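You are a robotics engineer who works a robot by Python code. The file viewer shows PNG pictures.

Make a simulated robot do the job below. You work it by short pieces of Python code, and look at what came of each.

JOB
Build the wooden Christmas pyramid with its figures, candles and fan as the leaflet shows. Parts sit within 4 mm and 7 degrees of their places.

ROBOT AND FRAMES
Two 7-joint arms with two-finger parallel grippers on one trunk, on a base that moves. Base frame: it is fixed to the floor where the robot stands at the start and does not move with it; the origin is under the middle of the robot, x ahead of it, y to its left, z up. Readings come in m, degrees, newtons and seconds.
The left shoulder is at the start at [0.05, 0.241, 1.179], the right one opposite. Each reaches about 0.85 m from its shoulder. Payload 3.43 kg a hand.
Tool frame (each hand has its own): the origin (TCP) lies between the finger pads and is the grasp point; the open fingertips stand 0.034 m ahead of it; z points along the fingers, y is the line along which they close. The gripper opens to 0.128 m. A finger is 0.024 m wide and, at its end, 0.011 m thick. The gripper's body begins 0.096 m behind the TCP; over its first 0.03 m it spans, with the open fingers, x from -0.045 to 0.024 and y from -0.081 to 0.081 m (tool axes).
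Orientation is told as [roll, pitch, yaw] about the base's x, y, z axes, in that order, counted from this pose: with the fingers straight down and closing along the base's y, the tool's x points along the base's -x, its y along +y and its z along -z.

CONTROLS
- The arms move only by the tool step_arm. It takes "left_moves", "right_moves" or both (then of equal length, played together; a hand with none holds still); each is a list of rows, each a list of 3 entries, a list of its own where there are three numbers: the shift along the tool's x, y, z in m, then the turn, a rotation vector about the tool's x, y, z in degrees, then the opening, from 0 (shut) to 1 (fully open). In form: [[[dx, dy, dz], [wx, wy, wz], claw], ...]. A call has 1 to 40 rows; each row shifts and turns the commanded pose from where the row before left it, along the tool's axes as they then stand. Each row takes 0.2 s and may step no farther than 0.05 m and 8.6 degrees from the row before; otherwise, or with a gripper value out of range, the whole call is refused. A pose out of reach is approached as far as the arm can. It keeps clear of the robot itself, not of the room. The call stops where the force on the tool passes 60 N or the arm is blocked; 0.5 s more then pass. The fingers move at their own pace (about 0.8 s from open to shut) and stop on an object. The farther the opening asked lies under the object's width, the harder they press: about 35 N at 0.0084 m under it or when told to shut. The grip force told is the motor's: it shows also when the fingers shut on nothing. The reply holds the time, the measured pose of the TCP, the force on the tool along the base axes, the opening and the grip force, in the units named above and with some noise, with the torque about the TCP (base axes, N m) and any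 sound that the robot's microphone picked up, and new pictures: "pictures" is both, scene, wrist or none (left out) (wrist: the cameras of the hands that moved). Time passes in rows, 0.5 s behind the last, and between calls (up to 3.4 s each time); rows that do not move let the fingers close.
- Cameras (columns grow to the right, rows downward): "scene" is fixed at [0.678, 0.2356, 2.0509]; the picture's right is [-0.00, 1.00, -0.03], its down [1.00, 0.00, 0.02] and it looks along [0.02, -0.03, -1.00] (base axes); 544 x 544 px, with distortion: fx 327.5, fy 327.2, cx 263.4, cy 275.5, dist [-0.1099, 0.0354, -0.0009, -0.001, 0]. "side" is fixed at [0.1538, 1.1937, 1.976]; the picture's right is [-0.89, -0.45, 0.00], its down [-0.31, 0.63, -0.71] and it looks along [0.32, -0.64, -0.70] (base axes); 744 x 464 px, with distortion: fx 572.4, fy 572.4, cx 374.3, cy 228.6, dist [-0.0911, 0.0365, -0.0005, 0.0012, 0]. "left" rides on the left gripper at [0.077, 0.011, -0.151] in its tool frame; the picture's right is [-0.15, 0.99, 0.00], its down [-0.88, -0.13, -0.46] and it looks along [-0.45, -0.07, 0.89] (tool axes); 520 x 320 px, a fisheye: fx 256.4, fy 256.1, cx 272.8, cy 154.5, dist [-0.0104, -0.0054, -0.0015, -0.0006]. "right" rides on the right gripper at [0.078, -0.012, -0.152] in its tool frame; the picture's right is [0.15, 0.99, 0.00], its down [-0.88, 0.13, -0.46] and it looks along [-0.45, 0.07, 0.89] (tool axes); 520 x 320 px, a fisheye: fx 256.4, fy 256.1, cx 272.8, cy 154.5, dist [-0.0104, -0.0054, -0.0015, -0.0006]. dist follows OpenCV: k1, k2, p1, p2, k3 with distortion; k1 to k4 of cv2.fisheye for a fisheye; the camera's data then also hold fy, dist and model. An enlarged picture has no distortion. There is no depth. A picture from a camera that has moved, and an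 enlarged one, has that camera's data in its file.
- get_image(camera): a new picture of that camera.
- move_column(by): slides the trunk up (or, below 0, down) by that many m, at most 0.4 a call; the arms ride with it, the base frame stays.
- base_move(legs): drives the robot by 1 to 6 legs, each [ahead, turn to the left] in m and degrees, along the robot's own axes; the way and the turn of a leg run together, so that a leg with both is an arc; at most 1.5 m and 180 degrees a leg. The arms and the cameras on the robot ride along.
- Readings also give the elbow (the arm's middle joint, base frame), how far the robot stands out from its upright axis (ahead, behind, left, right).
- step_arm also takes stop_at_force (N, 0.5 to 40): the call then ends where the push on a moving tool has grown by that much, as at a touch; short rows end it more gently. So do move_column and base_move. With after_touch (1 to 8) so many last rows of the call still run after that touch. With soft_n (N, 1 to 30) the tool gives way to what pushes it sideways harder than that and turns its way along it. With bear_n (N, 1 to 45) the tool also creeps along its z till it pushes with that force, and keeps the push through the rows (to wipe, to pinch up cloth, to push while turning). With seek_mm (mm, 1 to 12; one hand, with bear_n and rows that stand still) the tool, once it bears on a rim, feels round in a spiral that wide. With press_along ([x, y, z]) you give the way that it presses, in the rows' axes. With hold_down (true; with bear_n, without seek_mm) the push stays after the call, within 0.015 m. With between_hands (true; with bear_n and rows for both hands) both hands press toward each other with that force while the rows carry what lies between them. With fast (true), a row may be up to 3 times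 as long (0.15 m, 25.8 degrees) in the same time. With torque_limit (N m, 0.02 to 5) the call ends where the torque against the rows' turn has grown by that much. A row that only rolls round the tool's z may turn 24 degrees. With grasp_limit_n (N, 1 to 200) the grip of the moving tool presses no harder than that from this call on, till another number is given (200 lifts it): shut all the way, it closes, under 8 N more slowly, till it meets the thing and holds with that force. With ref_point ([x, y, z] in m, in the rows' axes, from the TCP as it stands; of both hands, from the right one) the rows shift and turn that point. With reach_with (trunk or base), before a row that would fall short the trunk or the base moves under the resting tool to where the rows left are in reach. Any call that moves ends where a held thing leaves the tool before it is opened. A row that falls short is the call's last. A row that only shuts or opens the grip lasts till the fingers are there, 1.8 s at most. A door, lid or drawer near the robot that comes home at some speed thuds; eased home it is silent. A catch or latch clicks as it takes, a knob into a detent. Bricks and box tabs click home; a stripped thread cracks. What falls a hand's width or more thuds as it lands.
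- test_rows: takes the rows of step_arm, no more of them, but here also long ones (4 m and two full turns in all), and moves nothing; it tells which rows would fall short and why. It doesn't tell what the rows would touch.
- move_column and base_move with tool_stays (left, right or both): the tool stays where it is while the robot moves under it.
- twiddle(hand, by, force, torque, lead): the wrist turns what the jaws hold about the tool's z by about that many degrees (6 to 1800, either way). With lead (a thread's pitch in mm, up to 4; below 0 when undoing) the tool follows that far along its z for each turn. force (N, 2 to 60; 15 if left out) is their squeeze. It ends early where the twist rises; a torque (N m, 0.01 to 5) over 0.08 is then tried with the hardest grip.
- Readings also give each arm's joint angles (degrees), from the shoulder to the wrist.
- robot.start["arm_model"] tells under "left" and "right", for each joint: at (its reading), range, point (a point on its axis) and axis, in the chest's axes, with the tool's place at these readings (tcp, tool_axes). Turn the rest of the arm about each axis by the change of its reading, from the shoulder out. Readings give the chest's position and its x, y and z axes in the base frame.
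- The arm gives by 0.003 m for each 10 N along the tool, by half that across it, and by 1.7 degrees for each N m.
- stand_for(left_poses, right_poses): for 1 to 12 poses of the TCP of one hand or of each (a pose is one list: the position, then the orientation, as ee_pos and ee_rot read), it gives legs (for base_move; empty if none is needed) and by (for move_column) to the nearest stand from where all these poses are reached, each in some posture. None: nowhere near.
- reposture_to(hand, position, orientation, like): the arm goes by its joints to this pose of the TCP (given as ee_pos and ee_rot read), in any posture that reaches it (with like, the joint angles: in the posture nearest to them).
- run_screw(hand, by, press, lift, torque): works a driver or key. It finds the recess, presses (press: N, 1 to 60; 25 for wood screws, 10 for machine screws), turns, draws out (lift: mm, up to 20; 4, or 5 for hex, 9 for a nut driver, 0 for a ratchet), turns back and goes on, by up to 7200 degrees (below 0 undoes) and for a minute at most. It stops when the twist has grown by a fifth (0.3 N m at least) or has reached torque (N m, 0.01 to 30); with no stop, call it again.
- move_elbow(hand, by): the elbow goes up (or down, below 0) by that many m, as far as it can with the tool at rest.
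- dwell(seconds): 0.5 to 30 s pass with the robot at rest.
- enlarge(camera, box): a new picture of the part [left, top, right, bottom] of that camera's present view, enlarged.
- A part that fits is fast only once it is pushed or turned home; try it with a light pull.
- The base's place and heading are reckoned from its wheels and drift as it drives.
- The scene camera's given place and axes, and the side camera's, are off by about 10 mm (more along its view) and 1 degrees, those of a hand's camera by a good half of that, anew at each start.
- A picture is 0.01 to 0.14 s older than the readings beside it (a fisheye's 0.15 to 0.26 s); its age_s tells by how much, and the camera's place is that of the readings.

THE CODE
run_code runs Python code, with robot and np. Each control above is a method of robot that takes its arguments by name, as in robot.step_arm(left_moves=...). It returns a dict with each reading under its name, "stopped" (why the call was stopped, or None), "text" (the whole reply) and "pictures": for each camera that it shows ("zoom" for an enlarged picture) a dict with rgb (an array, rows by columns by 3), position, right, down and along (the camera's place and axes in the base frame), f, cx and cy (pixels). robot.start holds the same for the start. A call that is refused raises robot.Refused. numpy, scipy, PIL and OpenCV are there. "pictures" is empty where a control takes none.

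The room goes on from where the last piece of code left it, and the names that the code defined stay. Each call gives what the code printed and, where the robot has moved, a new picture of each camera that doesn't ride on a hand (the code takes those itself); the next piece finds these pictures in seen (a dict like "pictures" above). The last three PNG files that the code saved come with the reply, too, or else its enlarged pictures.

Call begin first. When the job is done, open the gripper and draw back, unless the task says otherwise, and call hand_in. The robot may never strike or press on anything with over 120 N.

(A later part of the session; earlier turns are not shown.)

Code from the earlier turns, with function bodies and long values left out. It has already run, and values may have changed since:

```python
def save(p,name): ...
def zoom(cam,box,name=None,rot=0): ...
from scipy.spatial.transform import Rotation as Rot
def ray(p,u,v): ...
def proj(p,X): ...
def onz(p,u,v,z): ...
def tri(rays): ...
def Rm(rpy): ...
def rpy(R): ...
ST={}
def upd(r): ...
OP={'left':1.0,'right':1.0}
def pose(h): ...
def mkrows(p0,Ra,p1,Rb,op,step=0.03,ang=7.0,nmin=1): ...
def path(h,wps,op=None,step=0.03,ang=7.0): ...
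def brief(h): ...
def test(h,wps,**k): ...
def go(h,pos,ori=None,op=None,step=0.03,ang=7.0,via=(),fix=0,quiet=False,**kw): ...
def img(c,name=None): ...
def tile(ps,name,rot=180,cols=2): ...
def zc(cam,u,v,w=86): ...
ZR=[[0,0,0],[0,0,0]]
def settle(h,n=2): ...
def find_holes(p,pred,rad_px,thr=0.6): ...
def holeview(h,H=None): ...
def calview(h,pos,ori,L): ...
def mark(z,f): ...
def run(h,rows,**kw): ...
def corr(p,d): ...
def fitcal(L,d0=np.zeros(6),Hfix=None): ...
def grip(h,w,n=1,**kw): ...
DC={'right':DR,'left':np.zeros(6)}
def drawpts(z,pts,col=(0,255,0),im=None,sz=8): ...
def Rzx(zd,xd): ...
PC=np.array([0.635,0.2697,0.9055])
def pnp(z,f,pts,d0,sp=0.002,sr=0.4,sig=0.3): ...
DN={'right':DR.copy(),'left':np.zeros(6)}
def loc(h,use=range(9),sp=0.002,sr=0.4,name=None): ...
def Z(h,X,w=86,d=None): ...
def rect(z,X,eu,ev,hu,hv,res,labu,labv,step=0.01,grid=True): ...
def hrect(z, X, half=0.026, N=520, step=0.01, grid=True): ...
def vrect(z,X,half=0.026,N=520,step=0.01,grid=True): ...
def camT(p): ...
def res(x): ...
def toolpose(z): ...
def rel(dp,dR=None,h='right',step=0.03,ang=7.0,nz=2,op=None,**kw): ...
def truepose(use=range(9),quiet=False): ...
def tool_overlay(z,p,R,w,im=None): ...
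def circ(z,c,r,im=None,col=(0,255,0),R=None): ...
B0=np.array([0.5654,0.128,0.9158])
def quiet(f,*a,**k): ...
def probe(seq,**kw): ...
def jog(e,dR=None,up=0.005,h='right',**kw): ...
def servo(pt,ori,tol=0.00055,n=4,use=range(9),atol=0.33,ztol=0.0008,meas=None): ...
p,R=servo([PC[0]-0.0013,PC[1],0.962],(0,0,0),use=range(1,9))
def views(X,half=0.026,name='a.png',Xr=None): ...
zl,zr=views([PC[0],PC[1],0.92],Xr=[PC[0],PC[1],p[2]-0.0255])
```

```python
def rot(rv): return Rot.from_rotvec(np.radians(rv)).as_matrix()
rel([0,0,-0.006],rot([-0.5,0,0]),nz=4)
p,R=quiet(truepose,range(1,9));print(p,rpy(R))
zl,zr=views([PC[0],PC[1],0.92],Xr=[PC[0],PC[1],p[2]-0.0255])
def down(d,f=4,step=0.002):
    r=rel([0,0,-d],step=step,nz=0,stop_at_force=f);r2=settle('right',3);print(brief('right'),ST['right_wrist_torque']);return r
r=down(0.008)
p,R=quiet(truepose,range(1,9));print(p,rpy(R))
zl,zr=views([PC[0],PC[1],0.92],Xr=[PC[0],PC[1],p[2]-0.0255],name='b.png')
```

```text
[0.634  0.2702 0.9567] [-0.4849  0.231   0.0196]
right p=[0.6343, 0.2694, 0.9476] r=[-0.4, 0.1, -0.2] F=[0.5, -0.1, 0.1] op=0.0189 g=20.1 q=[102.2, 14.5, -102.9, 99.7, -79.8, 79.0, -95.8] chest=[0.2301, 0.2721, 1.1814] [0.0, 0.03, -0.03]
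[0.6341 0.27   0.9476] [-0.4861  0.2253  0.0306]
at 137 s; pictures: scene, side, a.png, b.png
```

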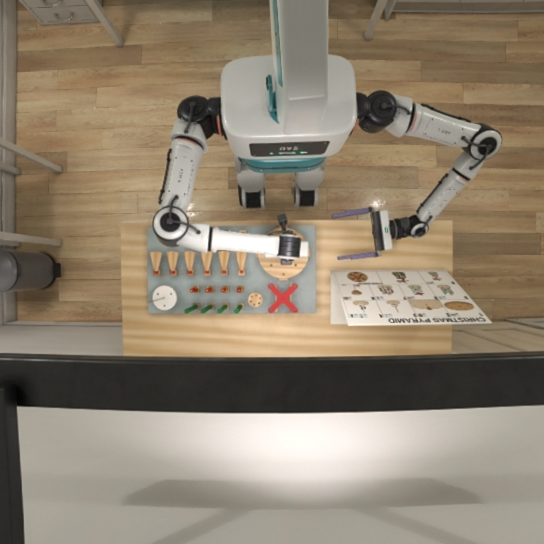

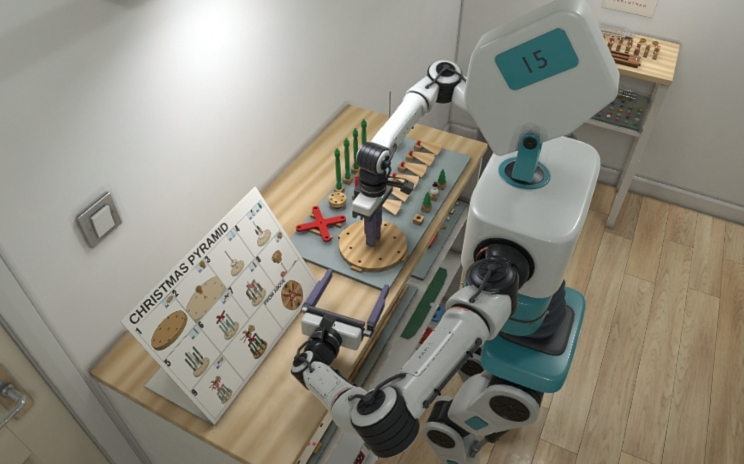

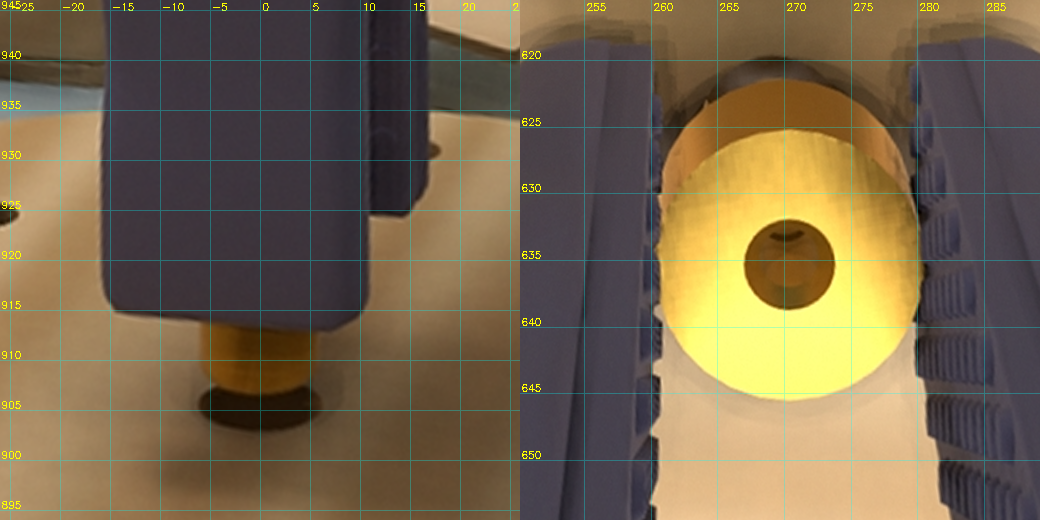

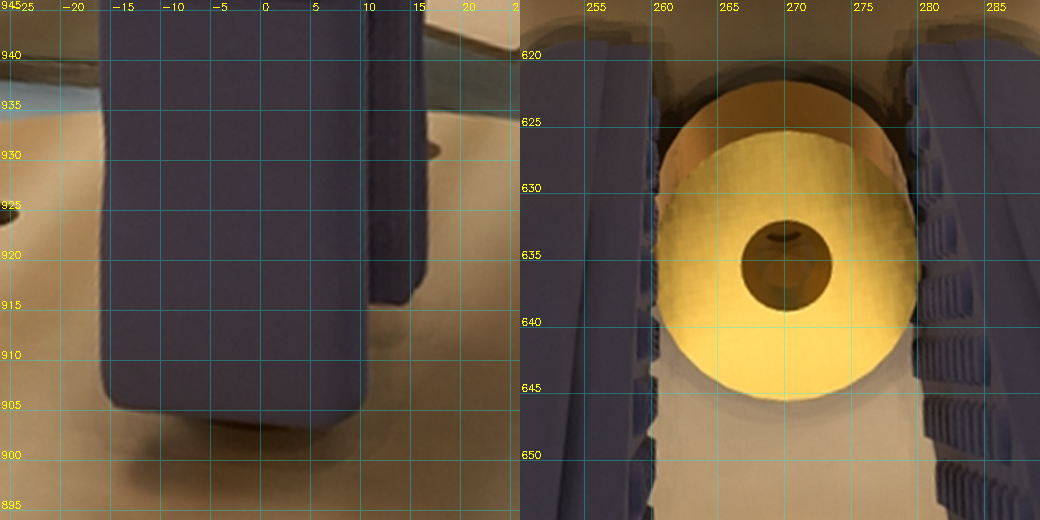

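```python
r=down(0.012,f=8)
p,R=quiet(truepose,range(1,9));print(p,rpy(R))
zl,zr=views([PC[0],PC[1],0.92],Xr=[PC[0],PC[1],0.9155])
```

```text
>> stopped in row 7 (right hand): the force on the tool changed by as much as was asked; the commanded pose now lies on the row's line, as far along as the tool got
STOPPED stopped in row 7 (right hand): the force on the tool changed by as much as was asked; the commanded pose now lies on the row's line, as far along as the tool got
right p=[0.633, 0.2694, 0.9422] r=[-0.4, 0.1, -0.2] F=[0.7, 0.8, 0.0] op=0.0189 g=20.8 q=[101.5, 14.7, -103.3, 100.1, -80.5, 78.4, -95.6] chest=[0.2301, 0.2722, 1.1814] [0.03, -0.03, 0.01]
[0.6337 0.2694 0.9413] [-0.426   0.2156  0.0596]
at 140 s; pictures: scene, side, a.png
```

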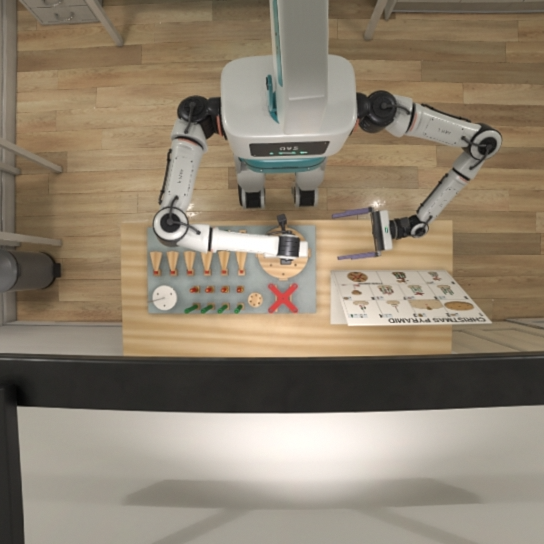

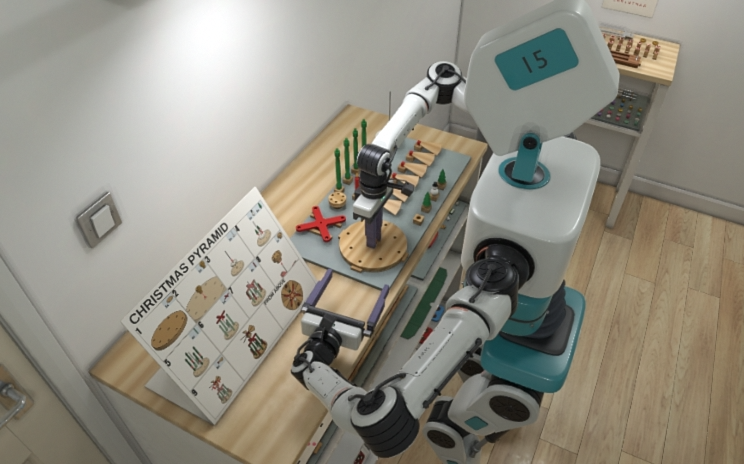

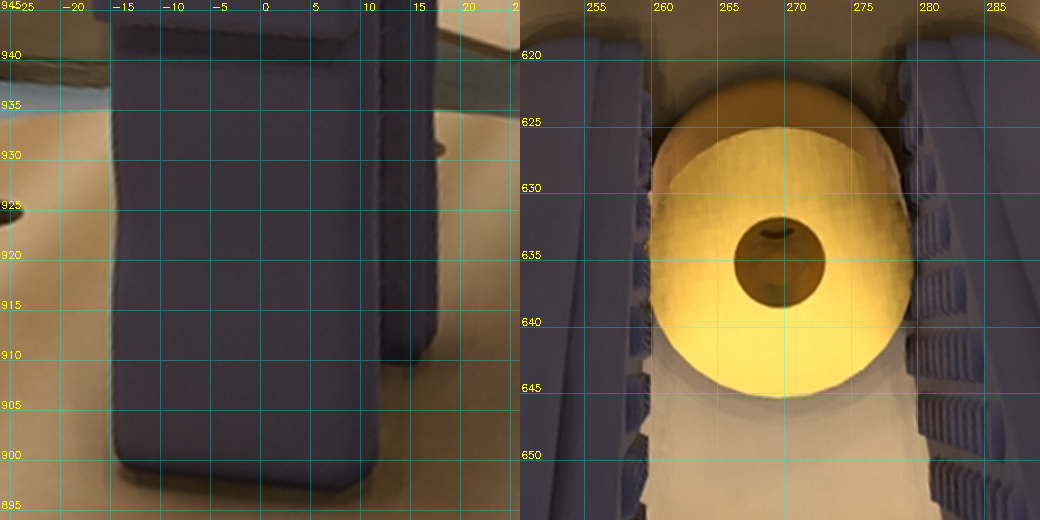

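```python
grip('right',0.032);rel([0,0,0.05],nz=0);grip('right',0.128)
go('right',(0.70,0.20,1.10),(0,0,0));settle('right',4)
loc('right',use=range(1,9),sr=0.15);loc('left',use=range(1,9))
zb=Z('left',[PC[0],PC[1],0.91])
zc1=Z('right',[0.79,0.27,0.915],110);zh=Z('right',[0.795,0.175,0.925],86)
zlh=Z('left',[0.795,0.175,0.915]);zlc=Z('left',[0.79,0.27,0.91],130)
tile([vrect(zb,[PC[0],PC[1],0.91]),hrect(zc1,[0.79,0.27,0.915],0.065),hrect(zh,[0.795,0.175,0.925],0.039),vrect(zlh,[0.795,0.175,0.915],0.039),vrect(zlc,[0.79,0.27,0.91],0.065),img('right')['rgb']],'a.png',cols=3)
```

```text
right p=[0.7003, 0.2002, 1.0987] r=[0.1, -0.1, 0.1] F=[-0.5, 1.1, 0.8] op=0.128 g=0.1 q=[113.0, 22.5, -94.1, 85.9, -69.1, 96.1, -115.1] chest=[0.2293, 0.2727, 1.1822]
loc right: n=8 rms=0.05px d=[-0.1  1.8 -0.2] [-0.07  0.06 -0.12]
loc left: n=8 rms=0.04px d=[-0.2  0.2 -0.5] [-0.03 -0.02 -0.01]
at 145 s; pictures: scene, side, a.png
```

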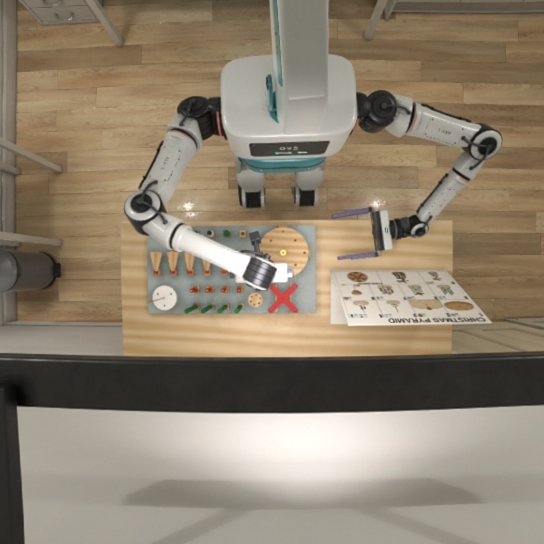

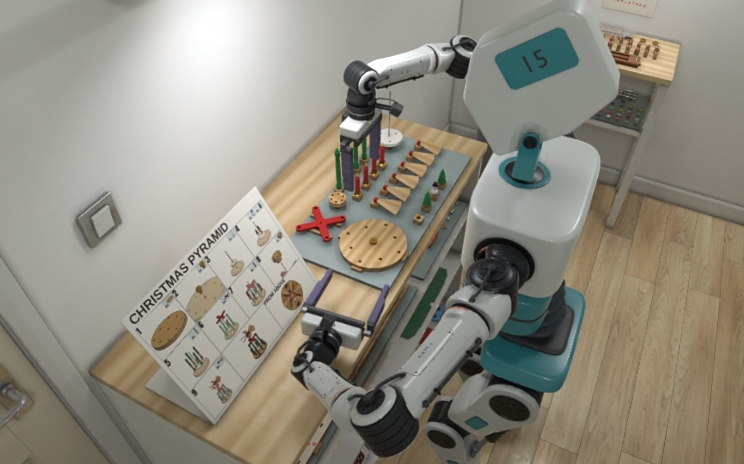

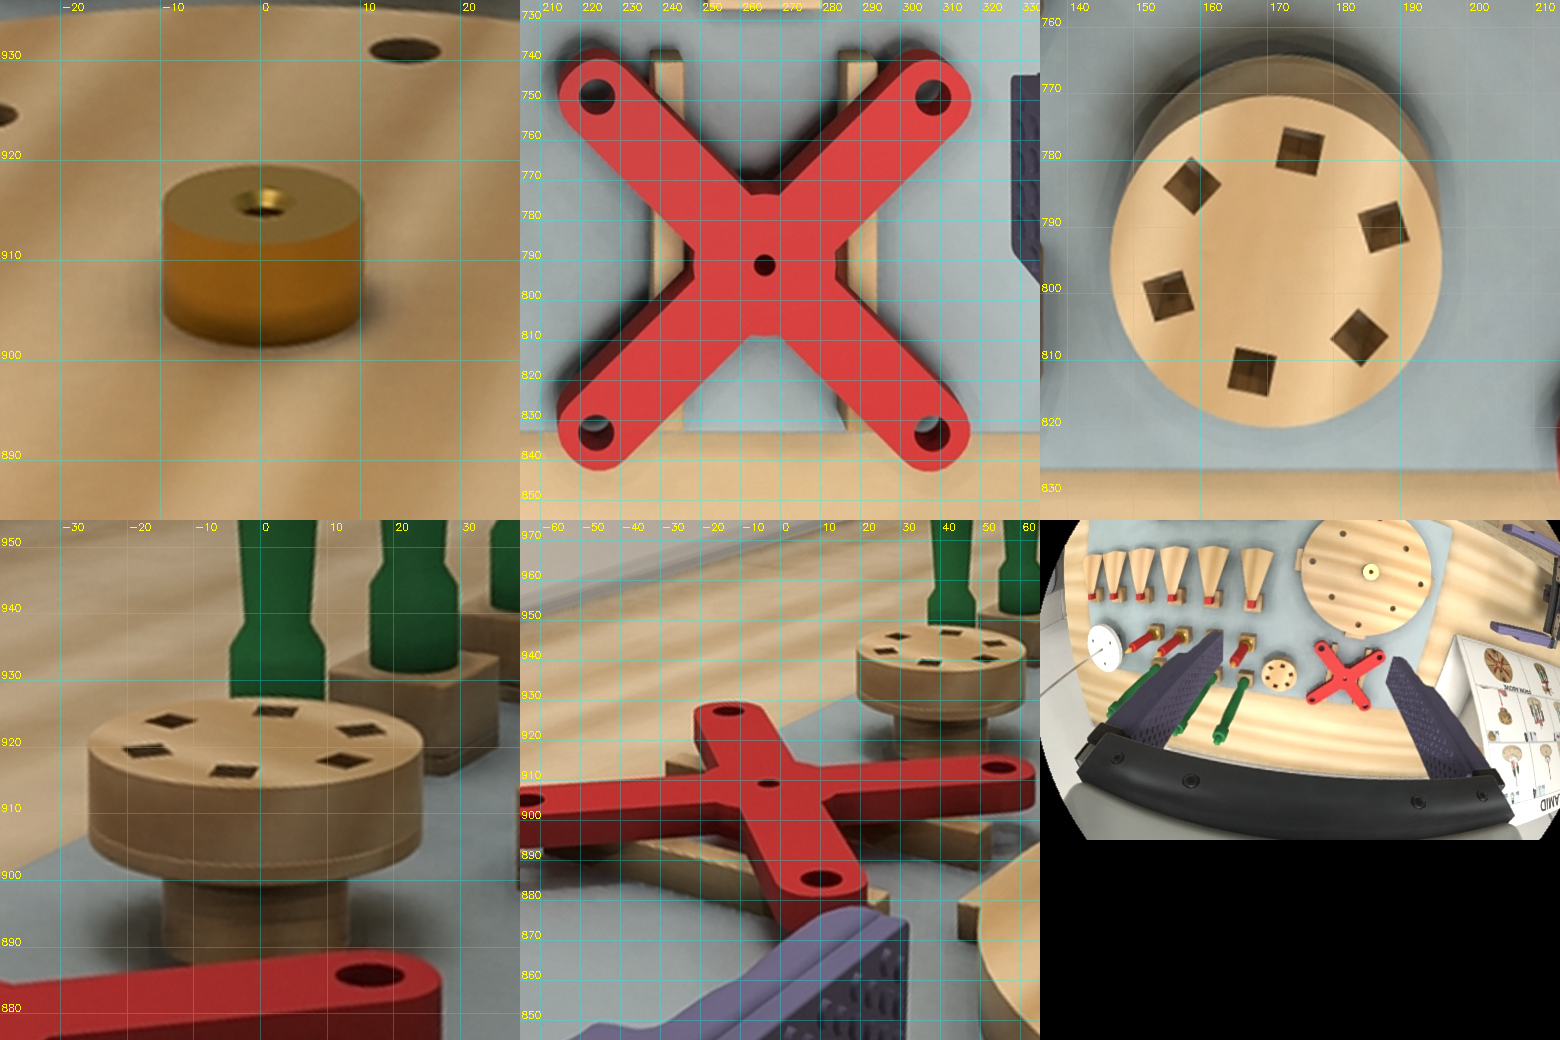

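```python
DN['right']=DC['right'].copy()
print(test('right',[((0.70,0.05,1.13),(0,0,0)),((0.72,-0.10,1.16),(0,0,0))]))
go('right',(0.70,0.06,1.13),(0,0,0));settle('right',4)
loc('right',use=range(1,9),sr=0.15)
pa=corr(img('right'),DN['right'])
za1=Z('right',[0.76,0.04,0.95],160);za2=Z('right',[0.69,0.08,0.91],120);za3=Z('right',[0.81,-0.15,1.0],200)
zl5=Z('left',[0.81,-0.15,1.02],110);zl6=Z('left',[0.82,0.07,0.98],130)
tile([za1,za2,za3,zl5,zl6,pa],'a.png',rot=0,cols=3)
```

```text
every row is in reach
right p=[0.6989, 0.0586, 1.1295] r=[0.2, -0.3, 0.0] F=[-0.9, -0.6, -0.3] op=0.128 g=0.1 q=[116.4, 42.6, -93.3, 91.4, -69.9, 103.7, -128.2] chest=[0.2297, 0.272, 1.182]
loc right: n=8 rms=0.05px d=[-3.4  1.9 -0.2] [-0.08  0.04 -0.15]
at 148 s; pictures: scene, side, a.png
```

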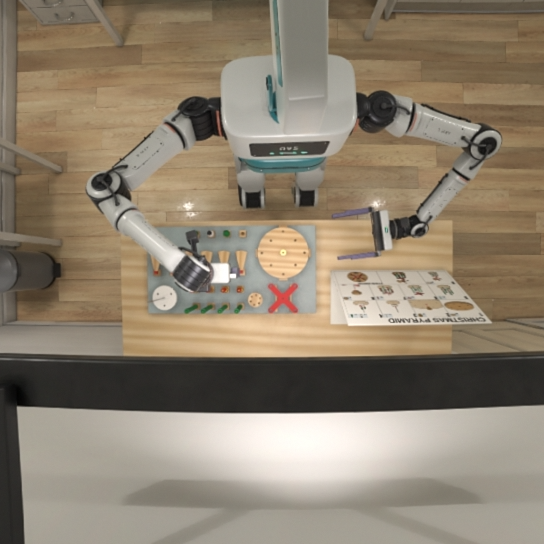

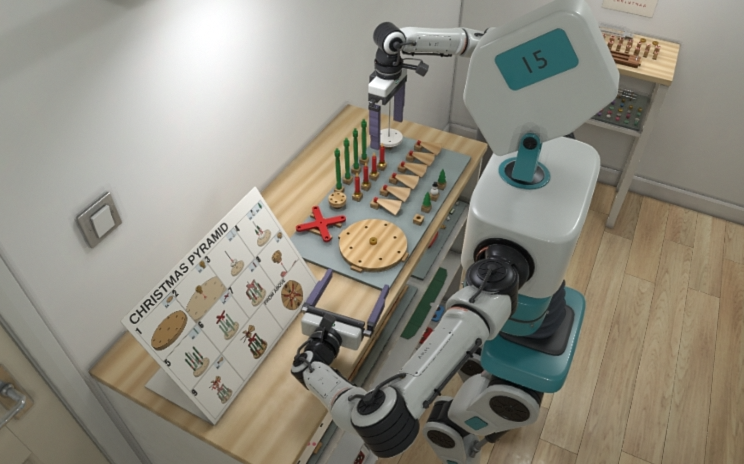

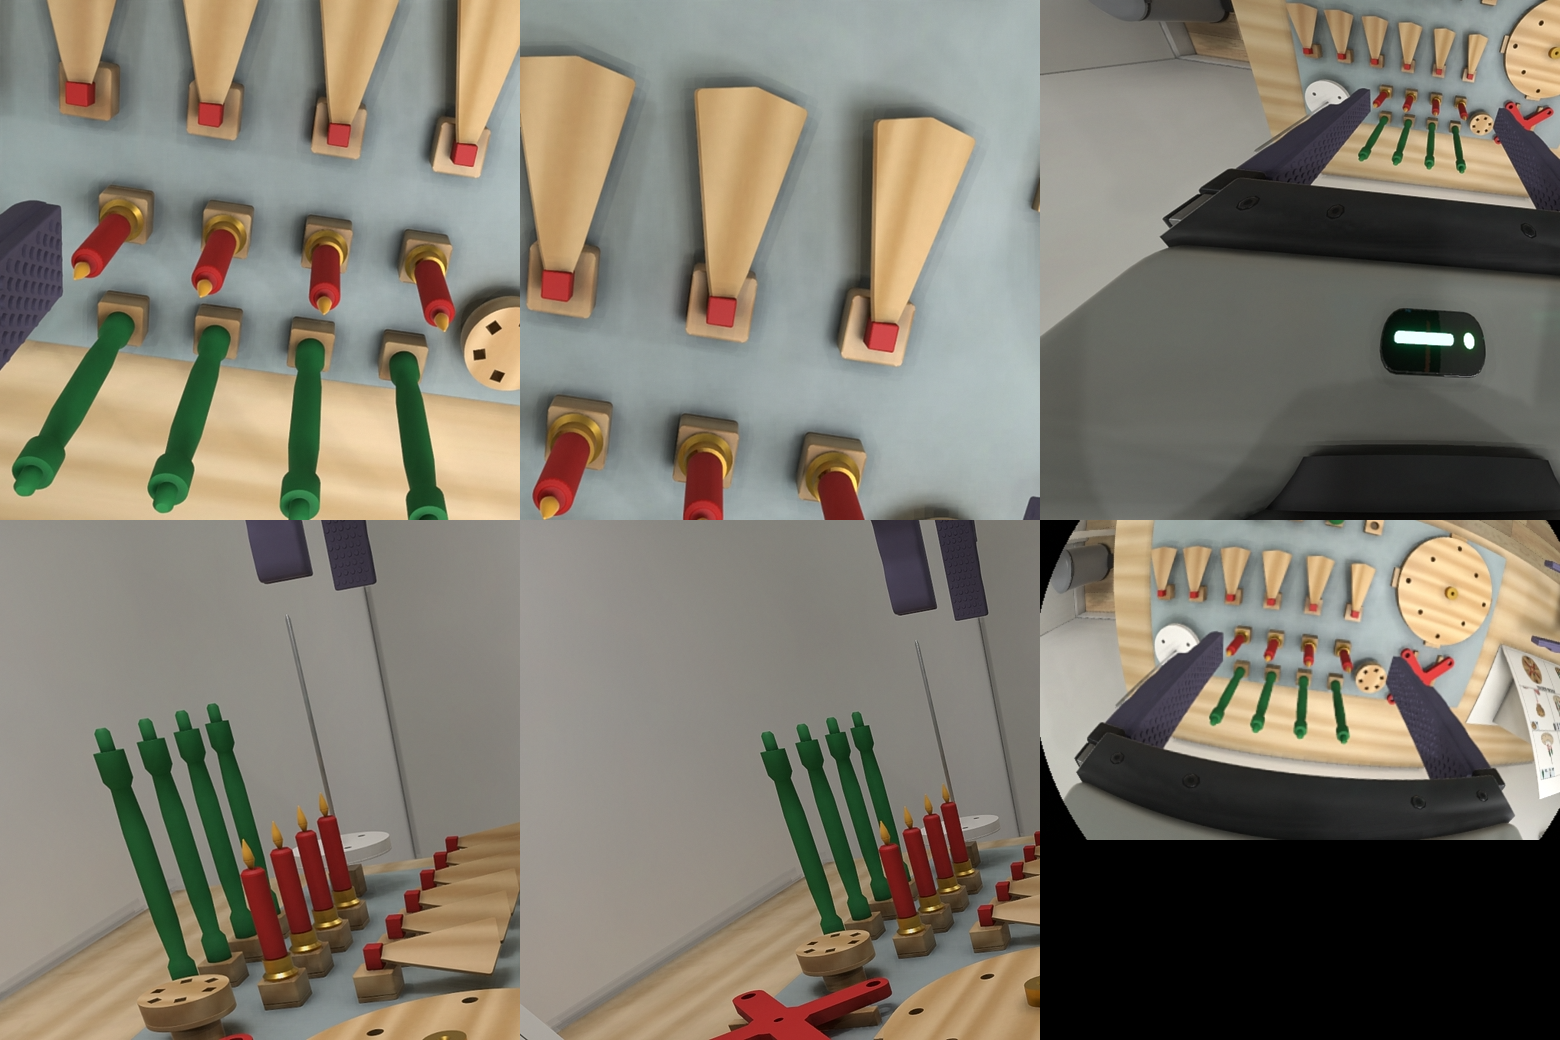

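```python
PIL_=[];CAN=[]
for a,b in zip([(305,518),(164,508),(22,491)],[(144,719-520),(181,711-520),(212,704-520)]):
    X,e=tri([ray(za1,*a),ray(zl5,*b)]);print('pillar',X,np.round(e,4))
for a,b in zip([(445,331),(324,314),(202,296),(77,278)],[(245,838-520),(275,821-520),(300,806-520),(322,793-520)]):
    X,e=tri([ray(za1,*a),ray(zl5,*b)]);print('candle',X,np.round(e,4))
X,e=tri([ray(za2,882-520,337),ray(zl5,372,946-520)]);print('blade',X,e)
tile([hrect(za1,[0.785,0.045,0.9055],0.104),vrect(zl5,[0.815,0.118,0.98],0.078),vrect(zl5,[0.752,0.118,0.94],0.052),hrect(za2,[0.675,0.095,0.9175],0.052)],'a.png')
go('right',(0.72,-0.12,1.17),(0,0,0));settle('right',4)
DN['right']=DC['right'].copy();DN['right'][:3]+=[-0.004,0.002,0]
zt=Z('right',[0.795,-0.145,0.99],170)
tile([zt,img('right')],'b.png',rot=0)
```

```text
pillar [0.8203 0.0676 1.0477] [0.0006 0.0006]
pillar [0.8218 0.0131 1.0483] [0.0005 0.0005]
pillar [ 0.8221 -0.0405  1.0481] [0.0004 0.0004]
candle [0.7608 0.1179 0.9851] [0.0007 0.0007]
candle [0.7609 0.0652 0.9846] [0.0008 0.0008]
candle [0.7606 0.013  0.9843] [0.0006 0.0006]
candle [ 0.7603 -0.0393  0.9841] [0.0007 0.0007]
blade [0.7003 0.1229 0.9184] [0.00014889829663440393, 0.0001488982966340915]
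right p=[0.7225, -0.1189, 1.1716] r=[0.3, -0.1, 0.1] F=[-0.5, 0.2, -0.2] op=0.128 g=0.0 q=[122.6, 53.6, -98.5, 72.6, -76.4, 112.6, -158.5] chest=[0.2287, 0.2741, 1.1819]
at 150 s; pictures: scene, side, a.png, b.png
```

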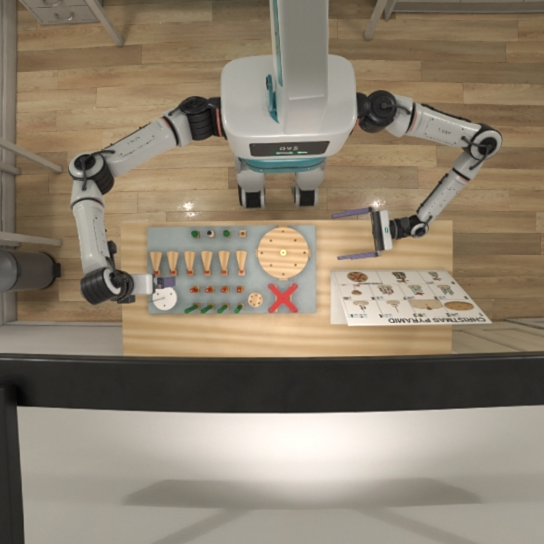

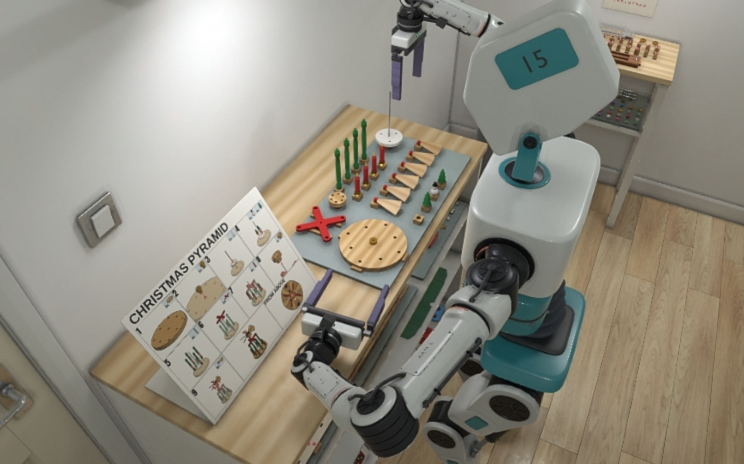

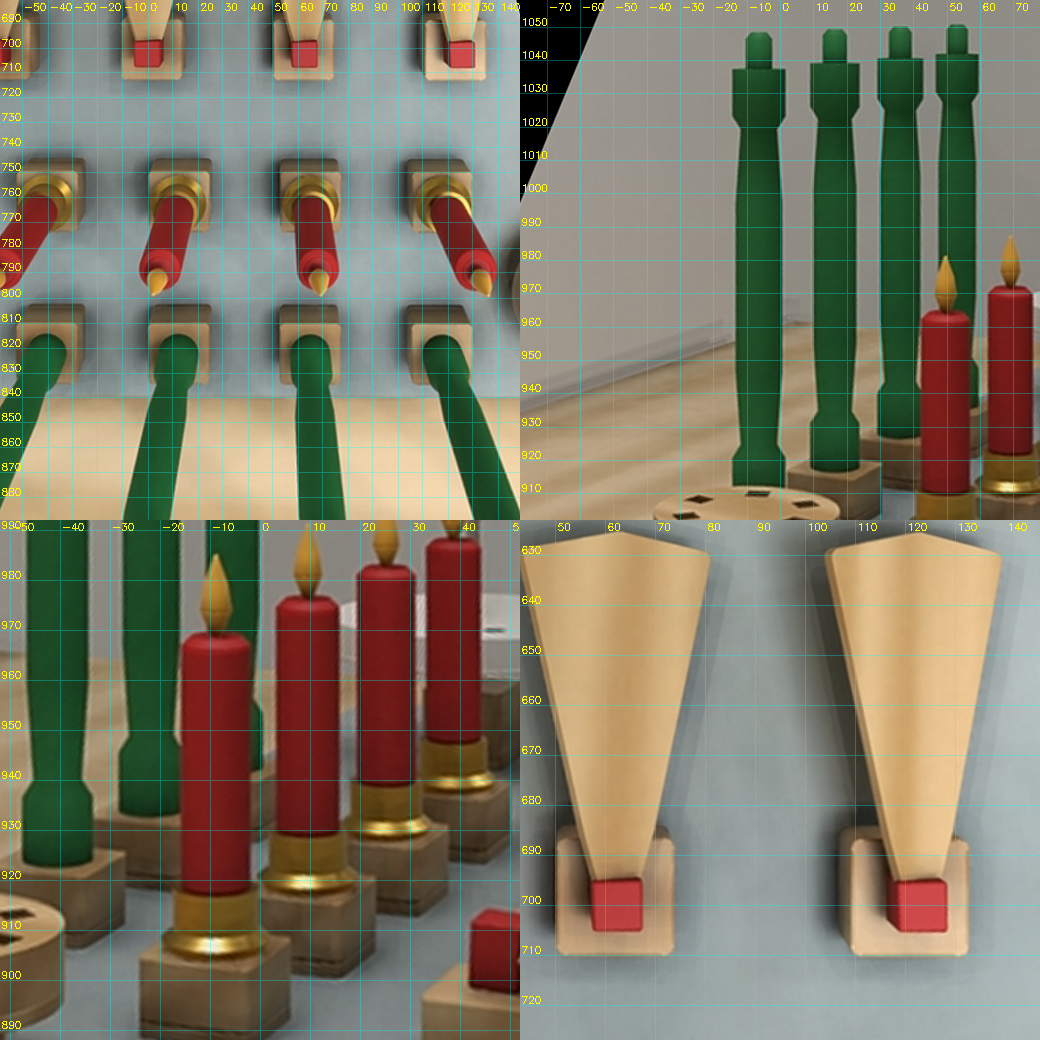

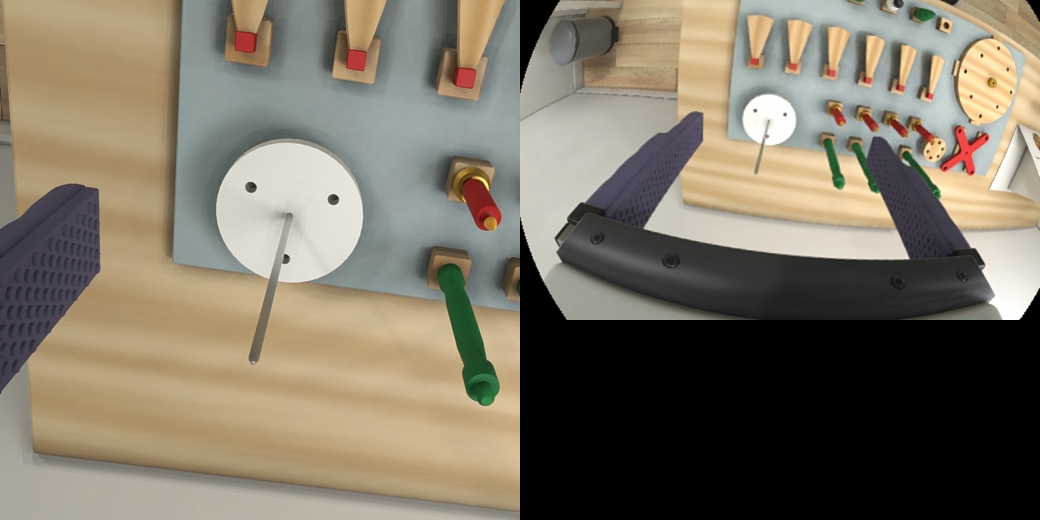

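```python
loc('right',use=range(1,9),sr=0.12,name='b.png')
zt=Z('right',[0.795,-0.145,0.99],170)
zlt=Z('left',[0.795,-0.145,1.0],86)
X,e=tri([ray(zt,253.5,361),ray(zl5,287,615-520)]);print(X,e)
tile([vrect(zt,[X[0],X[1],1.0],0.104),vrect(zlt,[X[0],X[1],1.0],0.104),hrect(zt,[X[0],X[1],0.927],0.052),vrect(zlt,[X[0],X[1],0.92],0.052)],'a.png')
```

```text
loc right: n=8 rms=0.08px d=[-5.3  2.1 -0.1] [-0.13 -0.01 -0.1 ]
[ 0.787  -0.1435  1.094 ] [0.00045529367252532244, 0.00045529367252546246]
at 150 s; pictures: b.png, a.png
```

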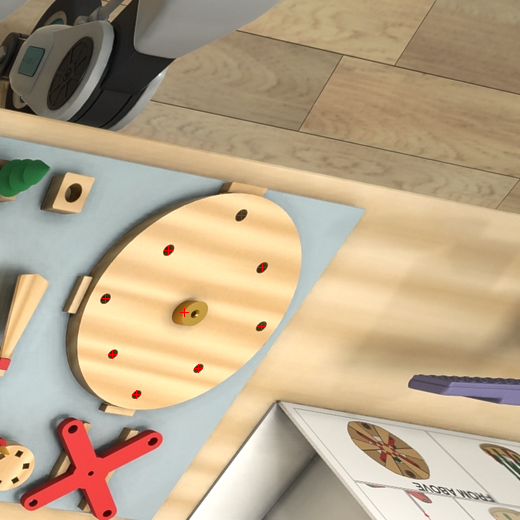

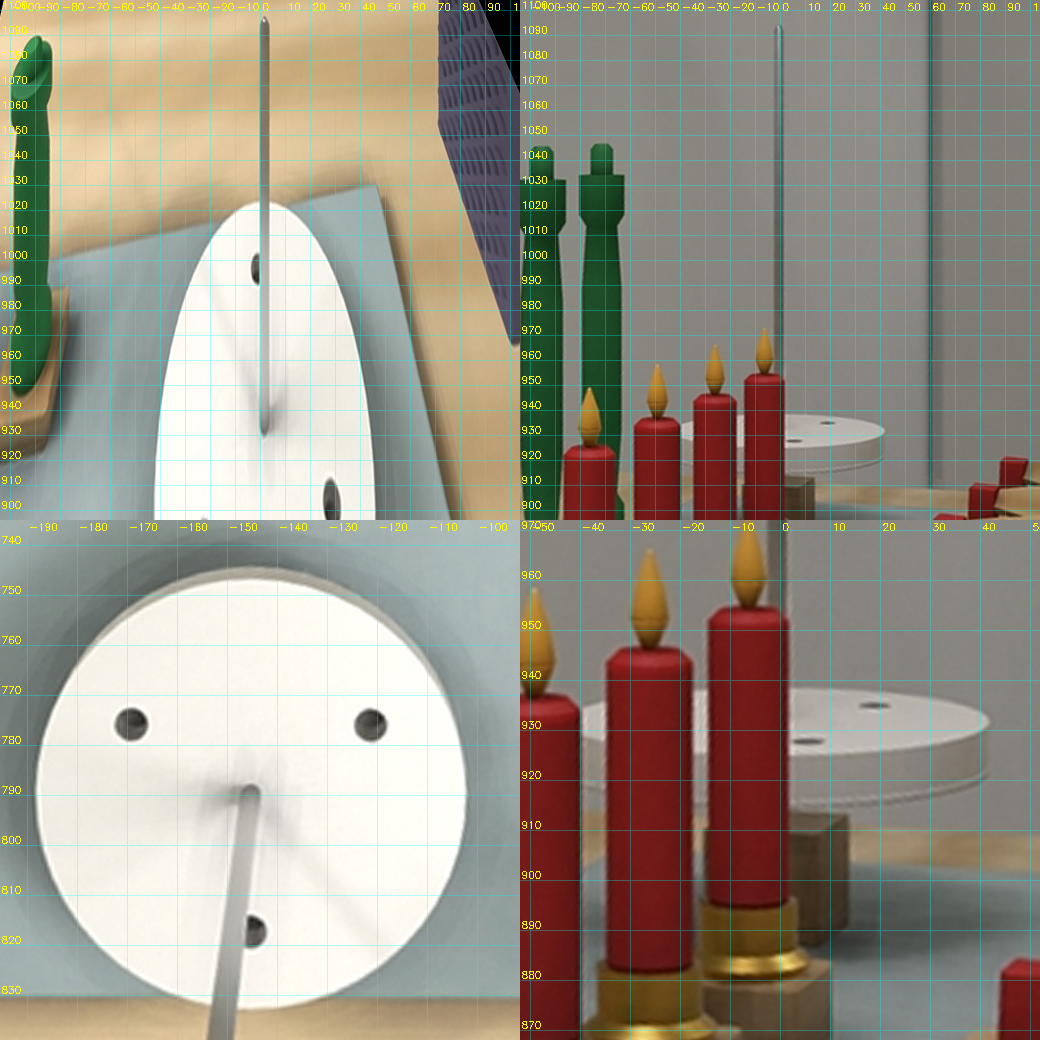

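```python
T0=np.array([0.7878,-0.1445,1.094]);U=range(1,9)
def gotrue(pos,ori,via=(),**kw):
    # move by true (camera-located) coordinates, using the last known offset
    p,R=toolpose(corr(img('right'),DN['right']));off=pose('right')[0]-p
    return go('right',np.array(pos)+off,ori,via=[(np.array(a)+off,b) for a,b in via],**kw)
print(test('right',[((T0[0],T0[1],1.15),(0,0,-15)),((T0[0],T0[1],1.06),(0,0,-15))]))
gotrue((T0[0],T0[1],1.145),(0,0,-15),op=0.026/0.128);settle('right',4)
loc('right',use=U,sr=0.12,name='b.png');loc('left',use=U)
p,R=toolpose(corr(img('right'),DN['right']));print(p,rpy(R))
zr=Z('right',T0-[0,0,0.03],120);zl=Z('left',T0)
ax=[p+R@[0,0,t] for t in np.arange(0.03,0.22,0.02)]
tile([drawpts(zr,ax),drawpts(zl,ax)],'a.png')
```

```text
every row is in reach
right p=[0.7843, -0.1405, 1.1441] r=[0.2, 0.3, -15.2] F=[-0.3, -0.8, 0.1] op=0.0979 g=0.0 q=[116.4, 44.1, -100.3, 51.5, -79.9, 108.3, -156.4] chest=[0.2286, 0.274, 1.1819]
loc right: n=1 rms=0.04px d=[-0.9  2.1  3.1] [-0.08 -0.07  0.03]
loc left: n=8 rms=0.04px d=[-0.2  0.1 -0.5] [-0.03 -0.02 -0.01]
[ 0.7869 -0.1432  1.1437] [  0.129    0.3115 -15.1387]
at 154 s; pictures: scene, side, b.png, a.png
```

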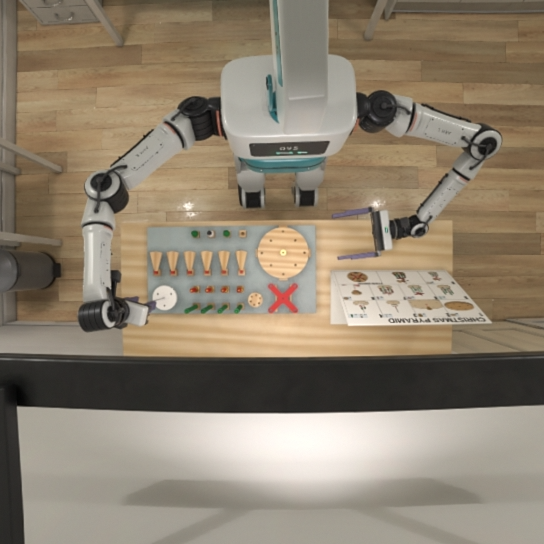

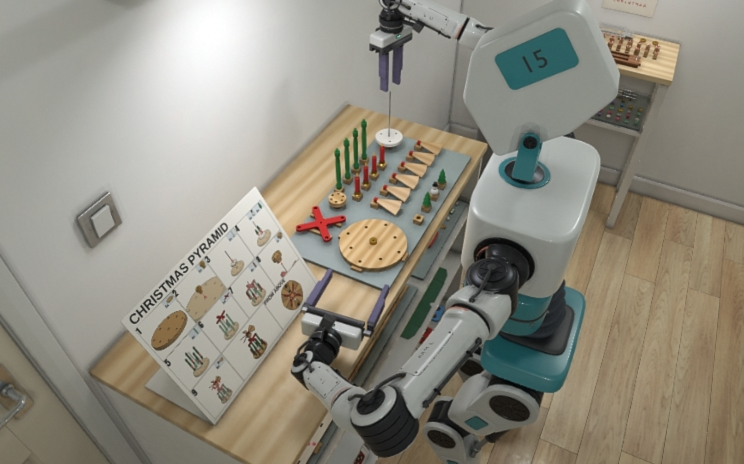

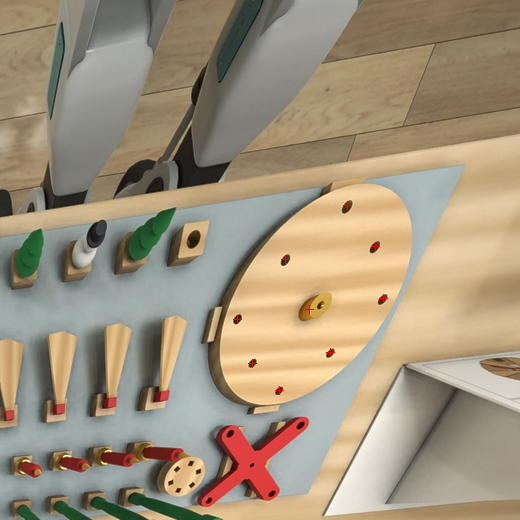

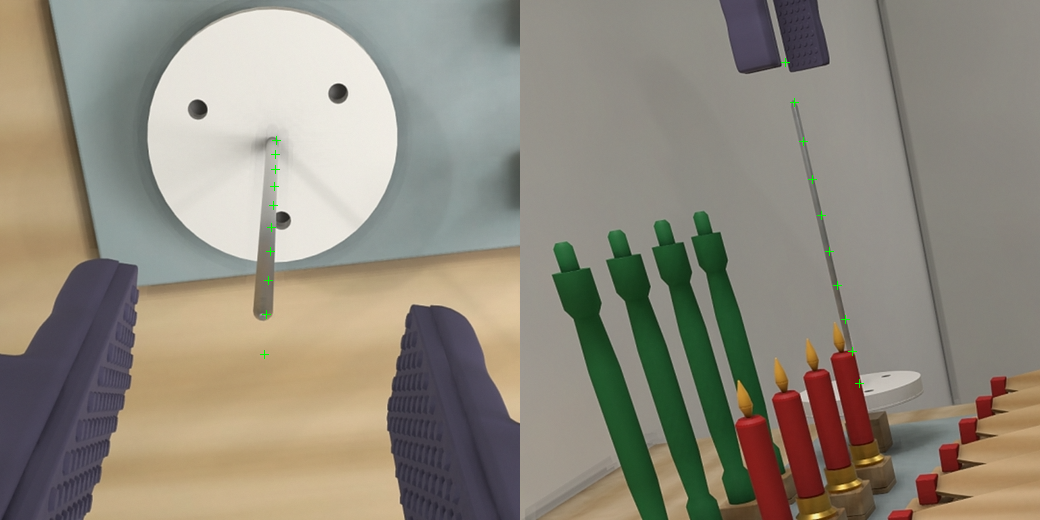

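```python
print(brief('right'))
grip('right',0.026,2);print(brief('right'))
rel([0.001,-0.001,0],rot([0,-0.3,0]))
rel([0,0,-0.084],step=0.01,nz=0,stop_at_force=4);settle('right',4);print(brief('right'))
zr=Z('right',[T0[0],T0[1],0.98],150);p,R=toolpose(zr);print(p,rpy(R));zl=Z('left',T0-[0,0,0.08])
ax=[p+R@[0,0,t] for t in np.arange(-0.03,0.135,0.02)]
tile([drawpts(zr,ax),drawpts(zl,ax)],'a.png')
```

```text
right p=[0.7845, -0.1404, 1.1441] r=[0.3, 0.4, -15.1] F=[0.1, 0.0, 0.6] op=0.0668 g=0.3 q=[116.4, 44.0, -100.3, 51.4, -79.9, 108.4, -156.4] chest=[0.2287, 0.274, 1.1819]
right p=[0.7845, -0.1404, 1.1441] r=[0.3, 0.4, -15.1] F=[-0.6, 0.2, 0.3] op=0.0307 g=0.0 q=[116.4, 44.0, -100.3, 51.4, -79.9, 108.4, -156.4] chest=[0.2287, 0.274, 1.1819]
right p=[0.785, -0.1414, 1.0606] r=[0.3, -0.1, -15.1] F=[0.3, -0.3, -0.2] op=0.0263 g=0.1 q=[110.2, 50.2, -103.2, 62.5, -79.6, 97.9, -152.2] chest=[0.2291, 0.2731, 1.1812]
[ 0.7886 -0.1415  1.0585] [  0.3717  -0.1554 -15.2441]
at 161 s; pictures: scene, side, a.png
```

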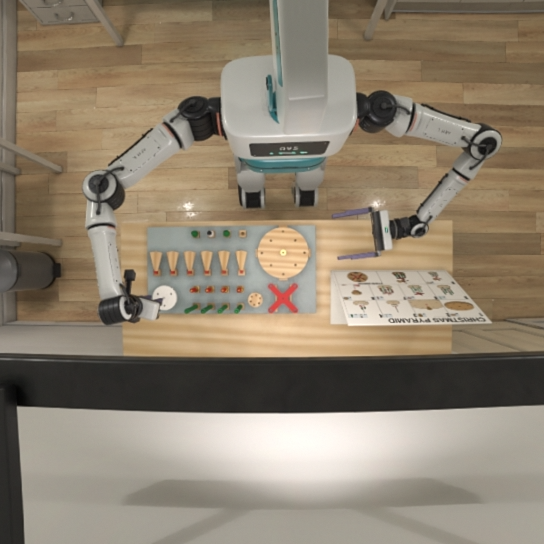

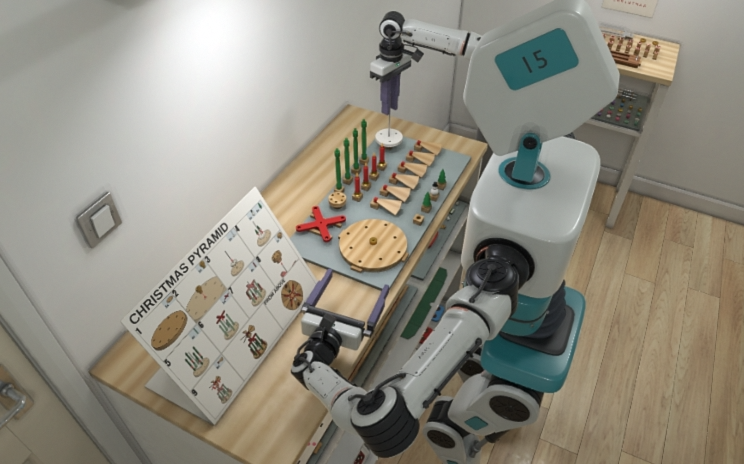

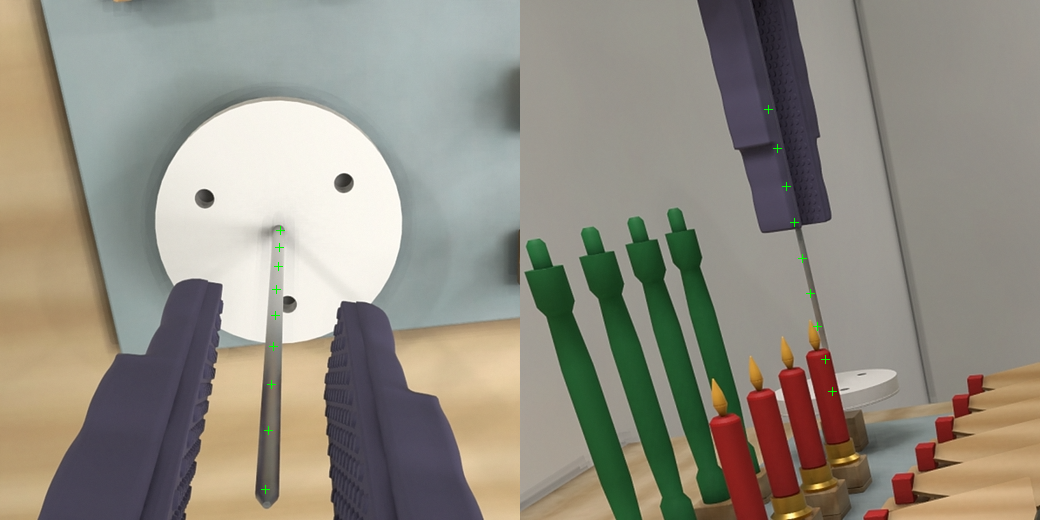

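```python
grip('right',0.0,1,grasp_limit_n=25);settle('right',3);print(brief('right'))
r=rel([0,0,0.03],step=0.003,nz=0,stop_at_force=10);print(brief('right'))
if not r['stopped']:
    rel([0,0,0.035],step=0.01);print(brief('right'))
    zr=Z('right',[T0[0],T0[1],1.045],150);zl=Z('left',T0-[0,0,0.1])
    tile([zr,zl],'a.png',rot=0)
```

```text
right p=[0.785, -0.1416, 1.0607] r=[0.1, -0.1, -15.1] F=[0.2, 1.0, 0.0] op=0.0032 g=21.6 q=[110.3, 50.2, -103.2, 62.6, -79.7, 97.9, -152.1] chest=[0.2291, 0.2731, 1.1812]
right p=[0.7843, -0.1422, 1.0908] r=[0.2, -0.1, -15.1] F=[-0.4, 0.8, -0.7] op=0.0032 g=22.0 q=[112.7, 48.5, -102.2, 59.5, -79.5, 101.6, -153.2] chest=[0.2291, 0.2731, 1.1811]
right p=[0.7852, -0.142, 1.1255] r=[0.2, -0.2, -15.1] F=[0.6, 0.2, 0.0] op=0.0032 g=21.9 q=[115.4, 45.9, -101.3, 54.9, -79.6, 105.7, -155.0] chest=[0.2292, 0.2731, 1.1811]
at 167 s; pictures: scene, side, a.png
```

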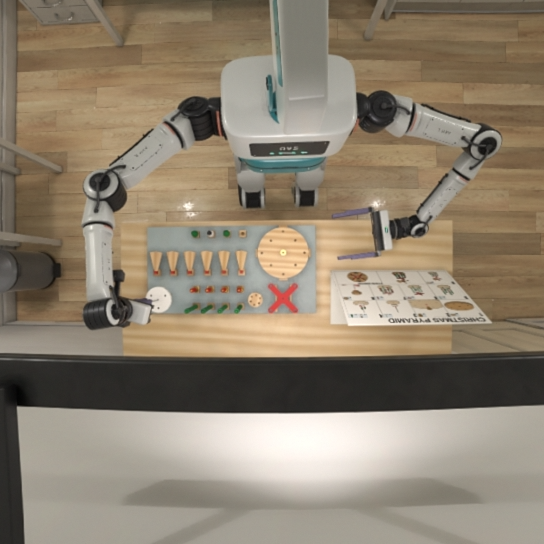

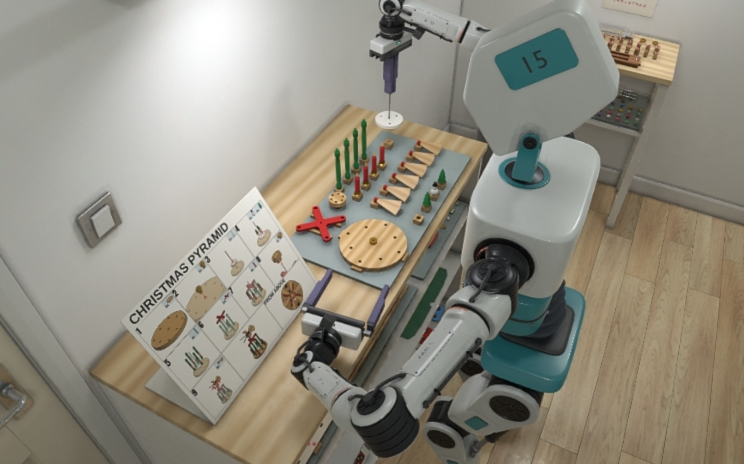

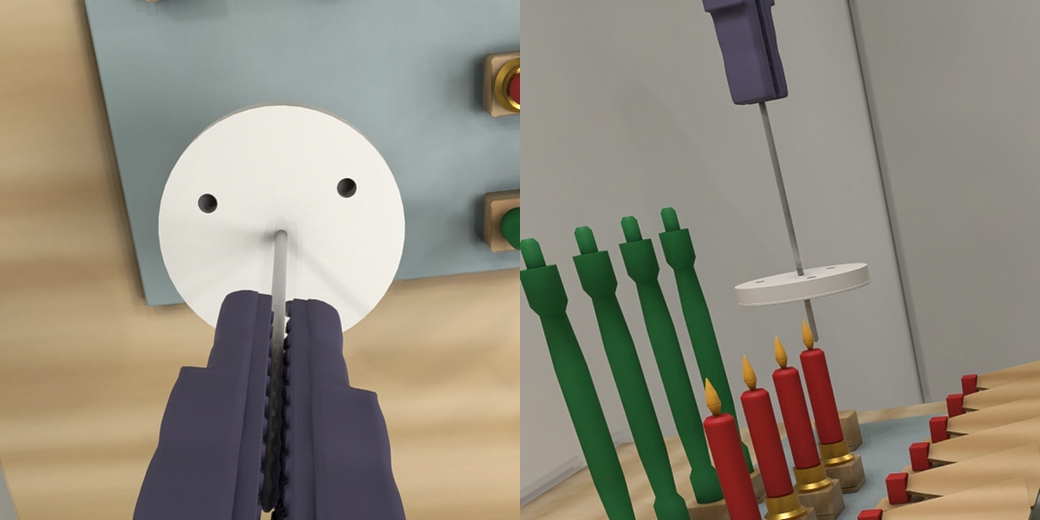

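```python
wps=[((0.665,-0.13,1.128),(0,0,-15)),((0.655,0.15,1.128),(0,0,-15)),((0.635,0.27,1.128),(0,0,-15))]
print(test('right',wps))
go('right',wps[-1][0],wps[-1][1],via=wps[:-1],step=0.02)
rel([0,0,-0.03],step=0.01,nz=4);print(brief('right'))
DN['right']=DC['right'].copy()
loc('right',use=U,sr=0.12,name='b.png');loc('left',use=U)
p,R=toolpose(corr(img('right'),DN['right']));print(p,rpy(R))
zl=Z('left',[PC[0],PC[1],0.935]);zl2=Z('left',[PC[0],PC[1],0.99],150);zr=Z('right',[PC[0],PC[1],0.97],110)
tile([vrect(zl,[PC[0],PC[1],0.935],0.03,step=0.005),vrect(zl2,[PC[0],PC[1],0.99],0.09),hrect(zr,[PC[0],PC[1],p[2]-0.128],0.052),vrect(zr,[PC[0],PC[1],0.99],0.09)],'a.png')
```

```text
every row is in reach
right p=[0.6317, 0.2714, 1.129] r=[0.0, 0.0, -14.7] F=[-0.4, -0.2, -0.5] op=0.0032 g=21.5 q=[121.5, 13.6, -95.0, 89.5, -59.3, 93.1, -88.8] chest=[0.2291, 0.2731, 1.1806]
right p=[0.6337, 0.2718, 1.0987] r=[0.0, 0.0, -14.7] F=[-0.3, 0.1, -0.4] op=0.0032 g=22.0 q=[118.9, 14.2, -96.5, 92.5, -61.9, 90.0, -87.5] chest=[0.2291, 0.2731, 1.1806]
loc right: n=5 rms=0.12px d=[-1.4  1.2 -0.9] [-0.    0.03 -0.16]
loc left: n=8 rms=0.05px d=[-0.3  0.2 -0.4] [-0.01 -0.01 -0.02]
[0.634  0.2715 1.0998] [  0.0033   0.1354 -14.4879]
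at 175 s; pictures: scene, side, b.png, a.png
```

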